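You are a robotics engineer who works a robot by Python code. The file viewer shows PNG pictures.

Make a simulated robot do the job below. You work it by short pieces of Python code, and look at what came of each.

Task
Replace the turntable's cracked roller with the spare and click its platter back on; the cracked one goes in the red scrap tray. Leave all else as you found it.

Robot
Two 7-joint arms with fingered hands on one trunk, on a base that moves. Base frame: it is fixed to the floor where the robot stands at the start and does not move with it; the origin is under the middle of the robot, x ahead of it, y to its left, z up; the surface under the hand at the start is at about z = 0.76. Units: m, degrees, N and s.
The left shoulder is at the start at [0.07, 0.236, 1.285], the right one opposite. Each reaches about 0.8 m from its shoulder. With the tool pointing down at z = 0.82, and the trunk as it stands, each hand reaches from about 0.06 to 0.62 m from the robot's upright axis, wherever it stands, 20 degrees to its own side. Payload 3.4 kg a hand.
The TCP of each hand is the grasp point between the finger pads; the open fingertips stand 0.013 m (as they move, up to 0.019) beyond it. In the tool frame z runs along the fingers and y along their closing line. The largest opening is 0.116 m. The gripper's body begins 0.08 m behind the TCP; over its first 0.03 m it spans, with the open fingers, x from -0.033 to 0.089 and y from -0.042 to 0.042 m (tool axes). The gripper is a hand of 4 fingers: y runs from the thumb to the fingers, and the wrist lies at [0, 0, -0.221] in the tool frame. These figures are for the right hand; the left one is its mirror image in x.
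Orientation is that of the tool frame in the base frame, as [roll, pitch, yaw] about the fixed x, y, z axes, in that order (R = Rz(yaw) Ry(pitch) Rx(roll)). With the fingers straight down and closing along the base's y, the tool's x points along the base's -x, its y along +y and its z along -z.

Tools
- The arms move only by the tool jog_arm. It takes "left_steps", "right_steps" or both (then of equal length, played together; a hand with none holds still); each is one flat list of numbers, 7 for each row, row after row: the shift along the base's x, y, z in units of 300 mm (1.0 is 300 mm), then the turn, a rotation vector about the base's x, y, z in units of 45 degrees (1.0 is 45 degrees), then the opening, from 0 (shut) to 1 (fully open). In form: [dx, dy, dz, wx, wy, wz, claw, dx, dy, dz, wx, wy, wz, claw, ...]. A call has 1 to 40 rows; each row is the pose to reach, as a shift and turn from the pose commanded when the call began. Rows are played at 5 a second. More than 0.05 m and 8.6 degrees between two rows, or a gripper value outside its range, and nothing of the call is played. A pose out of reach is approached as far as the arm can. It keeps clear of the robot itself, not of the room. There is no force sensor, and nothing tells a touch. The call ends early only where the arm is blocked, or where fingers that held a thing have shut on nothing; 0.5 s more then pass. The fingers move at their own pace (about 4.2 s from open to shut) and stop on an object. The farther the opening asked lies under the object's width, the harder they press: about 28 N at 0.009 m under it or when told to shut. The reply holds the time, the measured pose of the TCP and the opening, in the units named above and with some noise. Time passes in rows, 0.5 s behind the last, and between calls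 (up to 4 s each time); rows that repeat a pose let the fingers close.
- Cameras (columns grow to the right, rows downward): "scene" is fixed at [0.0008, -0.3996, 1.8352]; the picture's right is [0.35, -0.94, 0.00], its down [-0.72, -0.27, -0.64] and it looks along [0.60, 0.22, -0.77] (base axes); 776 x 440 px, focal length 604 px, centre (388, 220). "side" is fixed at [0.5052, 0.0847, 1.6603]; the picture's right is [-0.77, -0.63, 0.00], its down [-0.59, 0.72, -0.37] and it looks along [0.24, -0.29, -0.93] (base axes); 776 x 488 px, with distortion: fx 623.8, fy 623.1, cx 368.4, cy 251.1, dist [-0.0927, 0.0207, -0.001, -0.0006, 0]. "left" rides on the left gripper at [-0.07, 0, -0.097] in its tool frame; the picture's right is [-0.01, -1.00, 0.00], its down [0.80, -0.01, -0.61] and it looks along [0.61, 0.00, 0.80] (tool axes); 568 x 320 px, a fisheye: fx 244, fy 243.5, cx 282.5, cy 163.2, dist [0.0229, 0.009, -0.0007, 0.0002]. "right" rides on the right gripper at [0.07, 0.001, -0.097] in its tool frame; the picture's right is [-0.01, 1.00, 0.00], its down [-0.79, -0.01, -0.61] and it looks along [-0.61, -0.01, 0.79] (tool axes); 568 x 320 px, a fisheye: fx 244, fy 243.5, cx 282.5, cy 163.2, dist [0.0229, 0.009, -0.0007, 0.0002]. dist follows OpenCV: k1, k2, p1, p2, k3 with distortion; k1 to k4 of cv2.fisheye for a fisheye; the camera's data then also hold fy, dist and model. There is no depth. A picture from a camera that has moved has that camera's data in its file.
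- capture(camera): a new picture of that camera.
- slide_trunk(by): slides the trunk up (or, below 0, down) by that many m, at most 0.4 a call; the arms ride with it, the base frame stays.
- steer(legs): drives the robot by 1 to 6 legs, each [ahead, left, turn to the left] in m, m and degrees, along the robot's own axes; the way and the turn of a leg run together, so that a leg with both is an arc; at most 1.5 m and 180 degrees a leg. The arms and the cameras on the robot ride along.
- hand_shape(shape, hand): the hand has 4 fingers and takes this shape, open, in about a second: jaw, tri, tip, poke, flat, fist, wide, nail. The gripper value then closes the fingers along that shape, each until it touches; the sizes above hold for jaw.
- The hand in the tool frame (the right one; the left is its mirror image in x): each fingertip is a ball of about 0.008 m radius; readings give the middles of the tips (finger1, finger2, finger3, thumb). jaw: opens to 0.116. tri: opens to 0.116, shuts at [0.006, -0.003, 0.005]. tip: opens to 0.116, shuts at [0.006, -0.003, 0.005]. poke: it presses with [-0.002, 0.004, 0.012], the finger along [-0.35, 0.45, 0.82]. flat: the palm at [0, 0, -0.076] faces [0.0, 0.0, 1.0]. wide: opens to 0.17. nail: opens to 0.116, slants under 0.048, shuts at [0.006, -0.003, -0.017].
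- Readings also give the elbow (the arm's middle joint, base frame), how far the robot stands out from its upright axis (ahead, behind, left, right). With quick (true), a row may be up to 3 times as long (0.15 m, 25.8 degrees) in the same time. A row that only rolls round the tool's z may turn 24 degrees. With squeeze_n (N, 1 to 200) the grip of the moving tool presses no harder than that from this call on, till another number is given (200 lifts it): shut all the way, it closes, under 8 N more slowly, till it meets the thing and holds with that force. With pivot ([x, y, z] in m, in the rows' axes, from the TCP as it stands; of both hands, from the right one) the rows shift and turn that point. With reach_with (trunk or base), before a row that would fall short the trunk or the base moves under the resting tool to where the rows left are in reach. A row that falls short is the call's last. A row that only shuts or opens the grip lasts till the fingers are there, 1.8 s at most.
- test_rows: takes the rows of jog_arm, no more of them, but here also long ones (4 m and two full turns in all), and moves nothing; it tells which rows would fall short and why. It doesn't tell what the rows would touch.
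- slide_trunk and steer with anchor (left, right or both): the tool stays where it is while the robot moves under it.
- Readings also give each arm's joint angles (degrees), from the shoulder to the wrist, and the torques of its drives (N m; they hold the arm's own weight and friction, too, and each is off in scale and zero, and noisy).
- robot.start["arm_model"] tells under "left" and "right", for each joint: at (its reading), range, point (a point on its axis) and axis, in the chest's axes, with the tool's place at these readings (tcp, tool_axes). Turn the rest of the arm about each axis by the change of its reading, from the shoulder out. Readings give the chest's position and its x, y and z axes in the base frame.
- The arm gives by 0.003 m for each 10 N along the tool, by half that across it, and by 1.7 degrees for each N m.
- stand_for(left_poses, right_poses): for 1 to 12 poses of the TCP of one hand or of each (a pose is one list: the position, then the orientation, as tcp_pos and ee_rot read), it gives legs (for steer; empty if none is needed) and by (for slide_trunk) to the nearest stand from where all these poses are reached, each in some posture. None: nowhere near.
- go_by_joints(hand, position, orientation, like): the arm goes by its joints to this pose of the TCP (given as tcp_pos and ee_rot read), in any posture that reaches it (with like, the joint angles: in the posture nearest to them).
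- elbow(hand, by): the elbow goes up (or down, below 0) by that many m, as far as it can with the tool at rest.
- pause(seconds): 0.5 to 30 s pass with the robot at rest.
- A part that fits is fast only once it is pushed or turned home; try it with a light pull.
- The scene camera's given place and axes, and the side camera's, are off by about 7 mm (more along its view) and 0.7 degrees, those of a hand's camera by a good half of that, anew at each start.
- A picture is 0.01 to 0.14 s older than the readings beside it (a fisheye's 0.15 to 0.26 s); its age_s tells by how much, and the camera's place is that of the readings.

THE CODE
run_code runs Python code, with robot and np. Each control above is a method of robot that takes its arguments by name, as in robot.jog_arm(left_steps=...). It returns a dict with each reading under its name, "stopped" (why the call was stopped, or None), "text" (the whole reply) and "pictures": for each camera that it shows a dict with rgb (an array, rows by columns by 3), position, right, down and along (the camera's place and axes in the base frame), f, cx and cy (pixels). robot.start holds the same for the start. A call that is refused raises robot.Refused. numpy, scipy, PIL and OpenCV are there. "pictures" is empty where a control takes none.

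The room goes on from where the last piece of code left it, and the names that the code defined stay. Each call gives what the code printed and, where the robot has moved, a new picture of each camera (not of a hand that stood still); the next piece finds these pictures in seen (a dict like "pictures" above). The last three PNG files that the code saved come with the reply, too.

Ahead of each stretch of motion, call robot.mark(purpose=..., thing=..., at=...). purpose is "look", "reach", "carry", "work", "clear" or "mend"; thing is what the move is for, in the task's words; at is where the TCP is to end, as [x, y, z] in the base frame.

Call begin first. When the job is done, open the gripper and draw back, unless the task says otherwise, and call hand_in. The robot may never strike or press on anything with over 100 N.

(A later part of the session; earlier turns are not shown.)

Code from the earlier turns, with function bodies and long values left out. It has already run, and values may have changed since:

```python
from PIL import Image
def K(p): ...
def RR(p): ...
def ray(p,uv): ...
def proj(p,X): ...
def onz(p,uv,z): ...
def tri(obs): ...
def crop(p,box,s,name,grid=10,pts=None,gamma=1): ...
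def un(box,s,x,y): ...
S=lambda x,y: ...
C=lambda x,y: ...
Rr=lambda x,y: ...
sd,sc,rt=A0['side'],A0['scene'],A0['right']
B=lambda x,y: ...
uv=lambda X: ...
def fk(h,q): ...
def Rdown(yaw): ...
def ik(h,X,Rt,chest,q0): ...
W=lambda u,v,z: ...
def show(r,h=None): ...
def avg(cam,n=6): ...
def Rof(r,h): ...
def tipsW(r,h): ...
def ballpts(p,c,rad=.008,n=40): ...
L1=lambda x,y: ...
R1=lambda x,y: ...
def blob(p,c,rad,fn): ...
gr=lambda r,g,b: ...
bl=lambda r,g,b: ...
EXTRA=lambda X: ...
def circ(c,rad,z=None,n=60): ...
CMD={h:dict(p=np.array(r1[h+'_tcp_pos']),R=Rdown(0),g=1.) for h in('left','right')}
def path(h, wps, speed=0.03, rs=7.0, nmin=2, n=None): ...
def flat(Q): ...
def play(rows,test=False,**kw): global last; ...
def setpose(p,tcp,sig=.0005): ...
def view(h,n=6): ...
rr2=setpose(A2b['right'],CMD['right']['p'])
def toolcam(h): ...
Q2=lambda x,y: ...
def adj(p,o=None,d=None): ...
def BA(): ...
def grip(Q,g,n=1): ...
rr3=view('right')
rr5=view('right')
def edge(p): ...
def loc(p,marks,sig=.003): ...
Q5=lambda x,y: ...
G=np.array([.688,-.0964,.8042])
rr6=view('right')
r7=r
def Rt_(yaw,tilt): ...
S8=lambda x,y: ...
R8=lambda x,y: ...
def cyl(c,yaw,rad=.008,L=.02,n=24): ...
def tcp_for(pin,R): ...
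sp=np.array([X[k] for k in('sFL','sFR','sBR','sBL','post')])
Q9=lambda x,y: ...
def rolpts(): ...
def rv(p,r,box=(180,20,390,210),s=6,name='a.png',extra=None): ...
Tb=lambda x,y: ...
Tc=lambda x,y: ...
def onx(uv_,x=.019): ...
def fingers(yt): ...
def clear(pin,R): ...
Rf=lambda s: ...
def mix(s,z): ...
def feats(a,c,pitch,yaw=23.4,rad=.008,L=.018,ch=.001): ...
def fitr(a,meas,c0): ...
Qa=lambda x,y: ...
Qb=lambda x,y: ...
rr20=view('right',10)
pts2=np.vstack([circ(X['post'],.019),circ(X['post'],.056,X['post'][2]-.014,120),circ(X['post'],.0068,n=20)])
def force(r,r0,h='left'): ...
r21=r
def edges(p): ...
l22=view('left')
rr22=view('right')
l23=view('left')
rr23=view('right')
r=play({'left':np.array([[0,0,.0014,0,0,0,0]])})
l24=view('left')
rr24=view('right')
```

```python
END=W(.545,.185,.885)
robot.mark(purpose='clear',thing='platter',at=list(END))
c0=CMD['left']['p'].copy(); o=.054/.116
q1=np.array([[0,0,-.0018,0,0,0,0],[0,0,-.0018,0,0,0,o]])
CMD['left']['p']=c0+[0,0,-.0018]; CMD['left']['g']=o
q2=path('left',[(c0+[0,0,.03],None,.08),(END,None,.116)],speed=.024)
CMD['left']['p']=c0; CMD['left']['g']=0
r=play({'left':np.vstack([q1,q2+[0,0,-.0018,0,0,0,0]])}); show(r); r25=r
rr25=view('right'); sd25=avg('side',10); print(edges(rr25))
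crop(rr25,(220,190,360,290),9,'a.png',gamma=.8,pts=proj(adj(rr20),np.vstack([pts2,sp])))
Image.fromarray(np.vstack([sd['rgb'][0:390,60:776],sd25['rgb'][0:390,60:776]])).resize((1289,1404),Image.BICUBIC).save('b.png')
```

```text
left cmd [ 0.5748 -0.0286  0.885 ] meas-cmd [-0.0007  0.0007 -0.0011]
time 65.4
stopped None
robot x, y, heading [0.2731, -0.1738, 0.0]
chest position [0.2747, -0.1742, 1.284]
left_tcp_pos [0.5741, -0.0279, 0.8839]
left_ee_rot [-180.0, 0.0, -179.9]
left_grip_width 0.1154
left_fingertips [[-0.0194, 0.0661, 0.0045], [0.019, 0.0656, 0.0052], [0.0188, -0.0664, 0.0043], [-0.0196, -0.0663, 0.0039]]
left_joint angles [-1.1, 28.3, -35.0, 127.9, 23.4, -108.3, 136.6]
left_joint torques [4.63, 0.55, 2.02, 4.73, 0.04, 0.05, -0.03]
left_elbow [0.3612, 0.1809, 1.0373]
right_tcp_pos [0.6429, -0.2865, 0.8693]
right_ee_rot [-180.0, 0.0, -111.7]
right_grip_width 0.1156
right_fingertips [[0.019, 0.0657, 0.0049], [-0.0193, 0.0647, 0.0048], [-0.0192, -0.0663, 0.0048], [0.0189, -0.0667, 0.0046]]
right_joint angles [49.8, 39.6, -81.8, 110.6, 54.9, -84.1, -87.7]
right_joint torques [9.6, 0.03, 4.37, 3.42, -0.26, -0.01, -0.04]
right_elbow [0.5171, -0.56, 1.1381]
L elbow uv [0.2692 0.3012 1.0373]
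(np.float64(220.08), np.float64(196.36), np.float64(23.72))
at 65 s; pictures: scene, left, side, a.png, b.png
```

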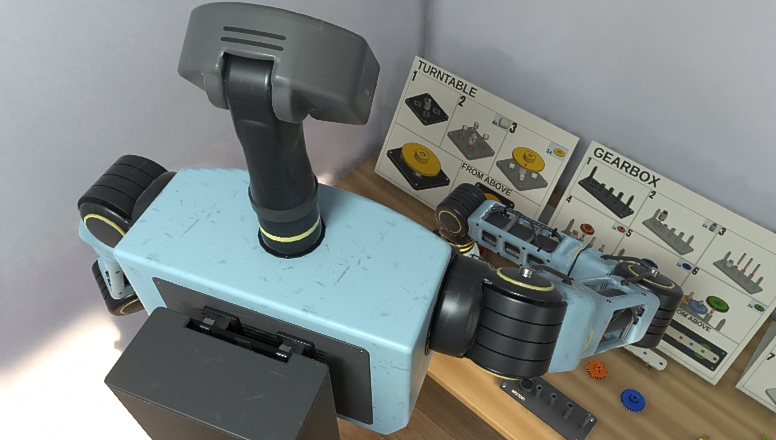

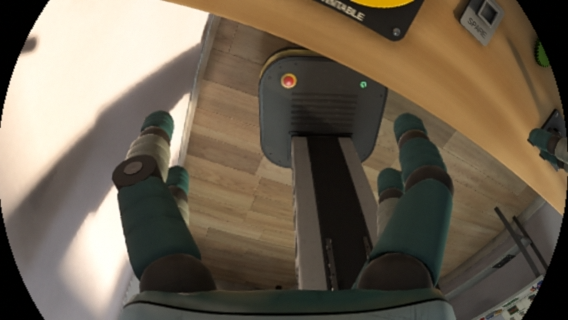

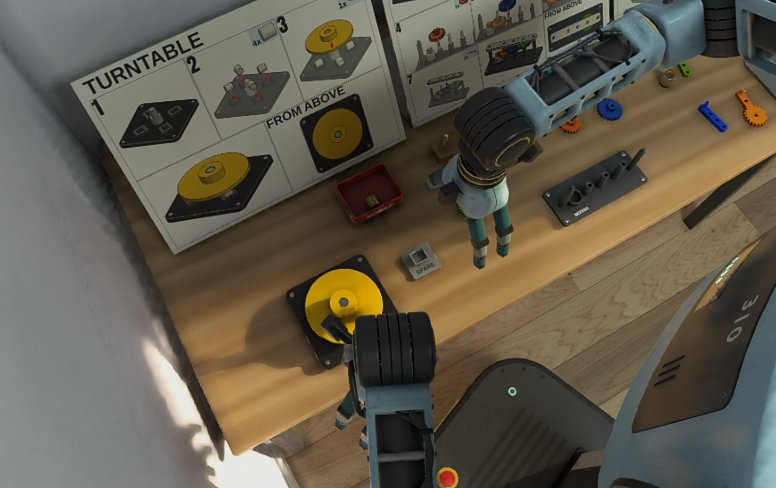

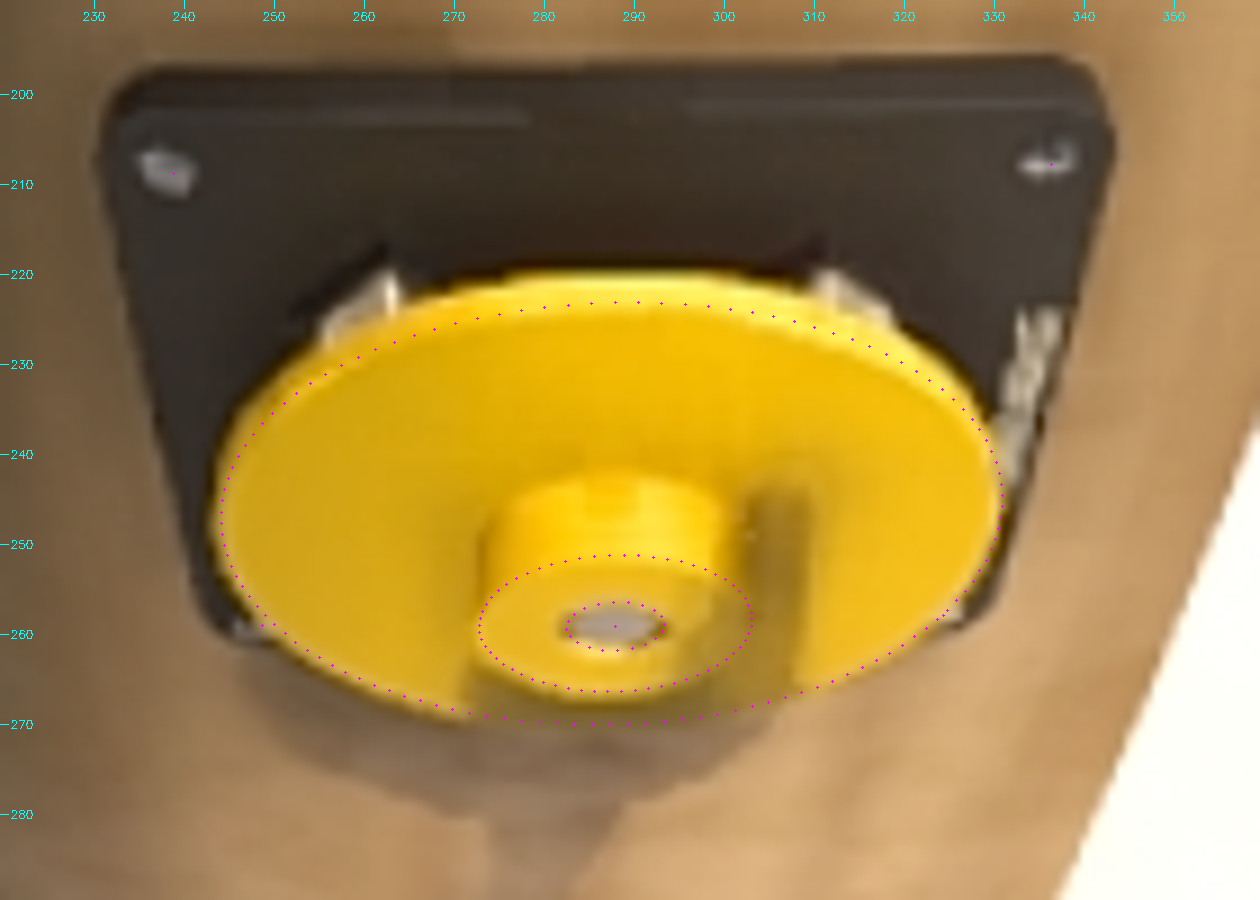

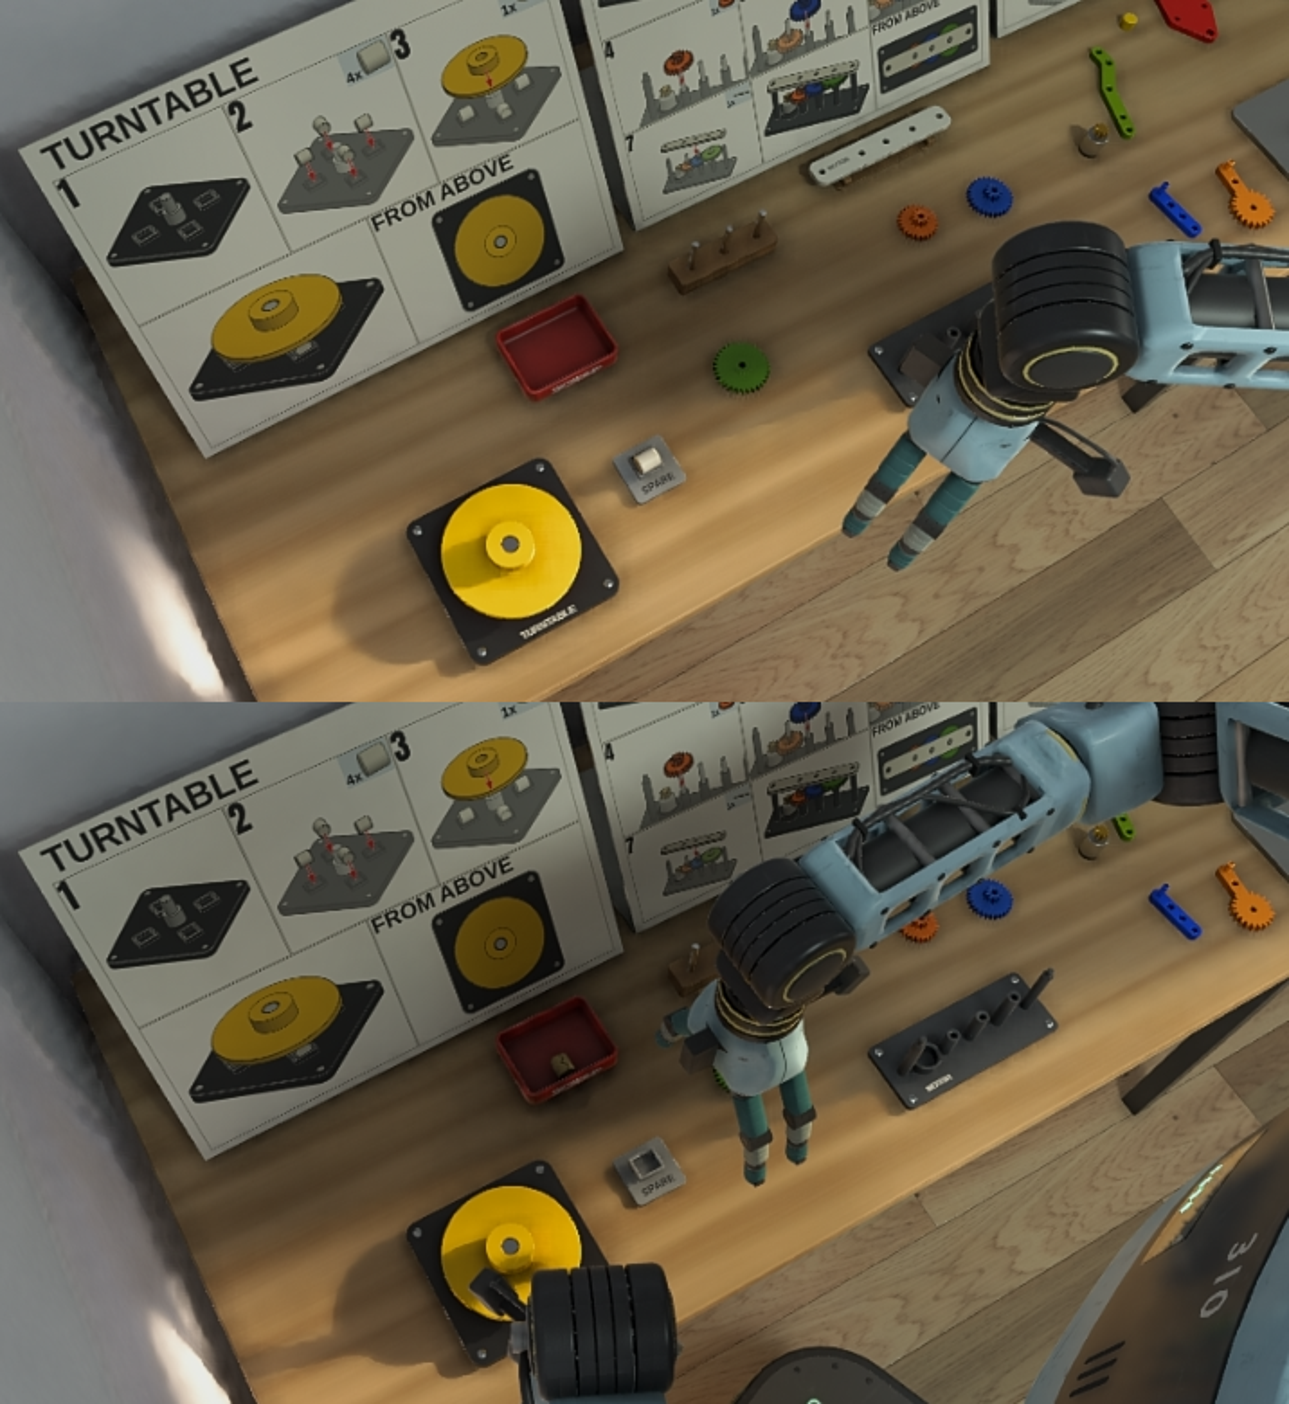

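Request:
hand_in()

```text
Handed in.
```

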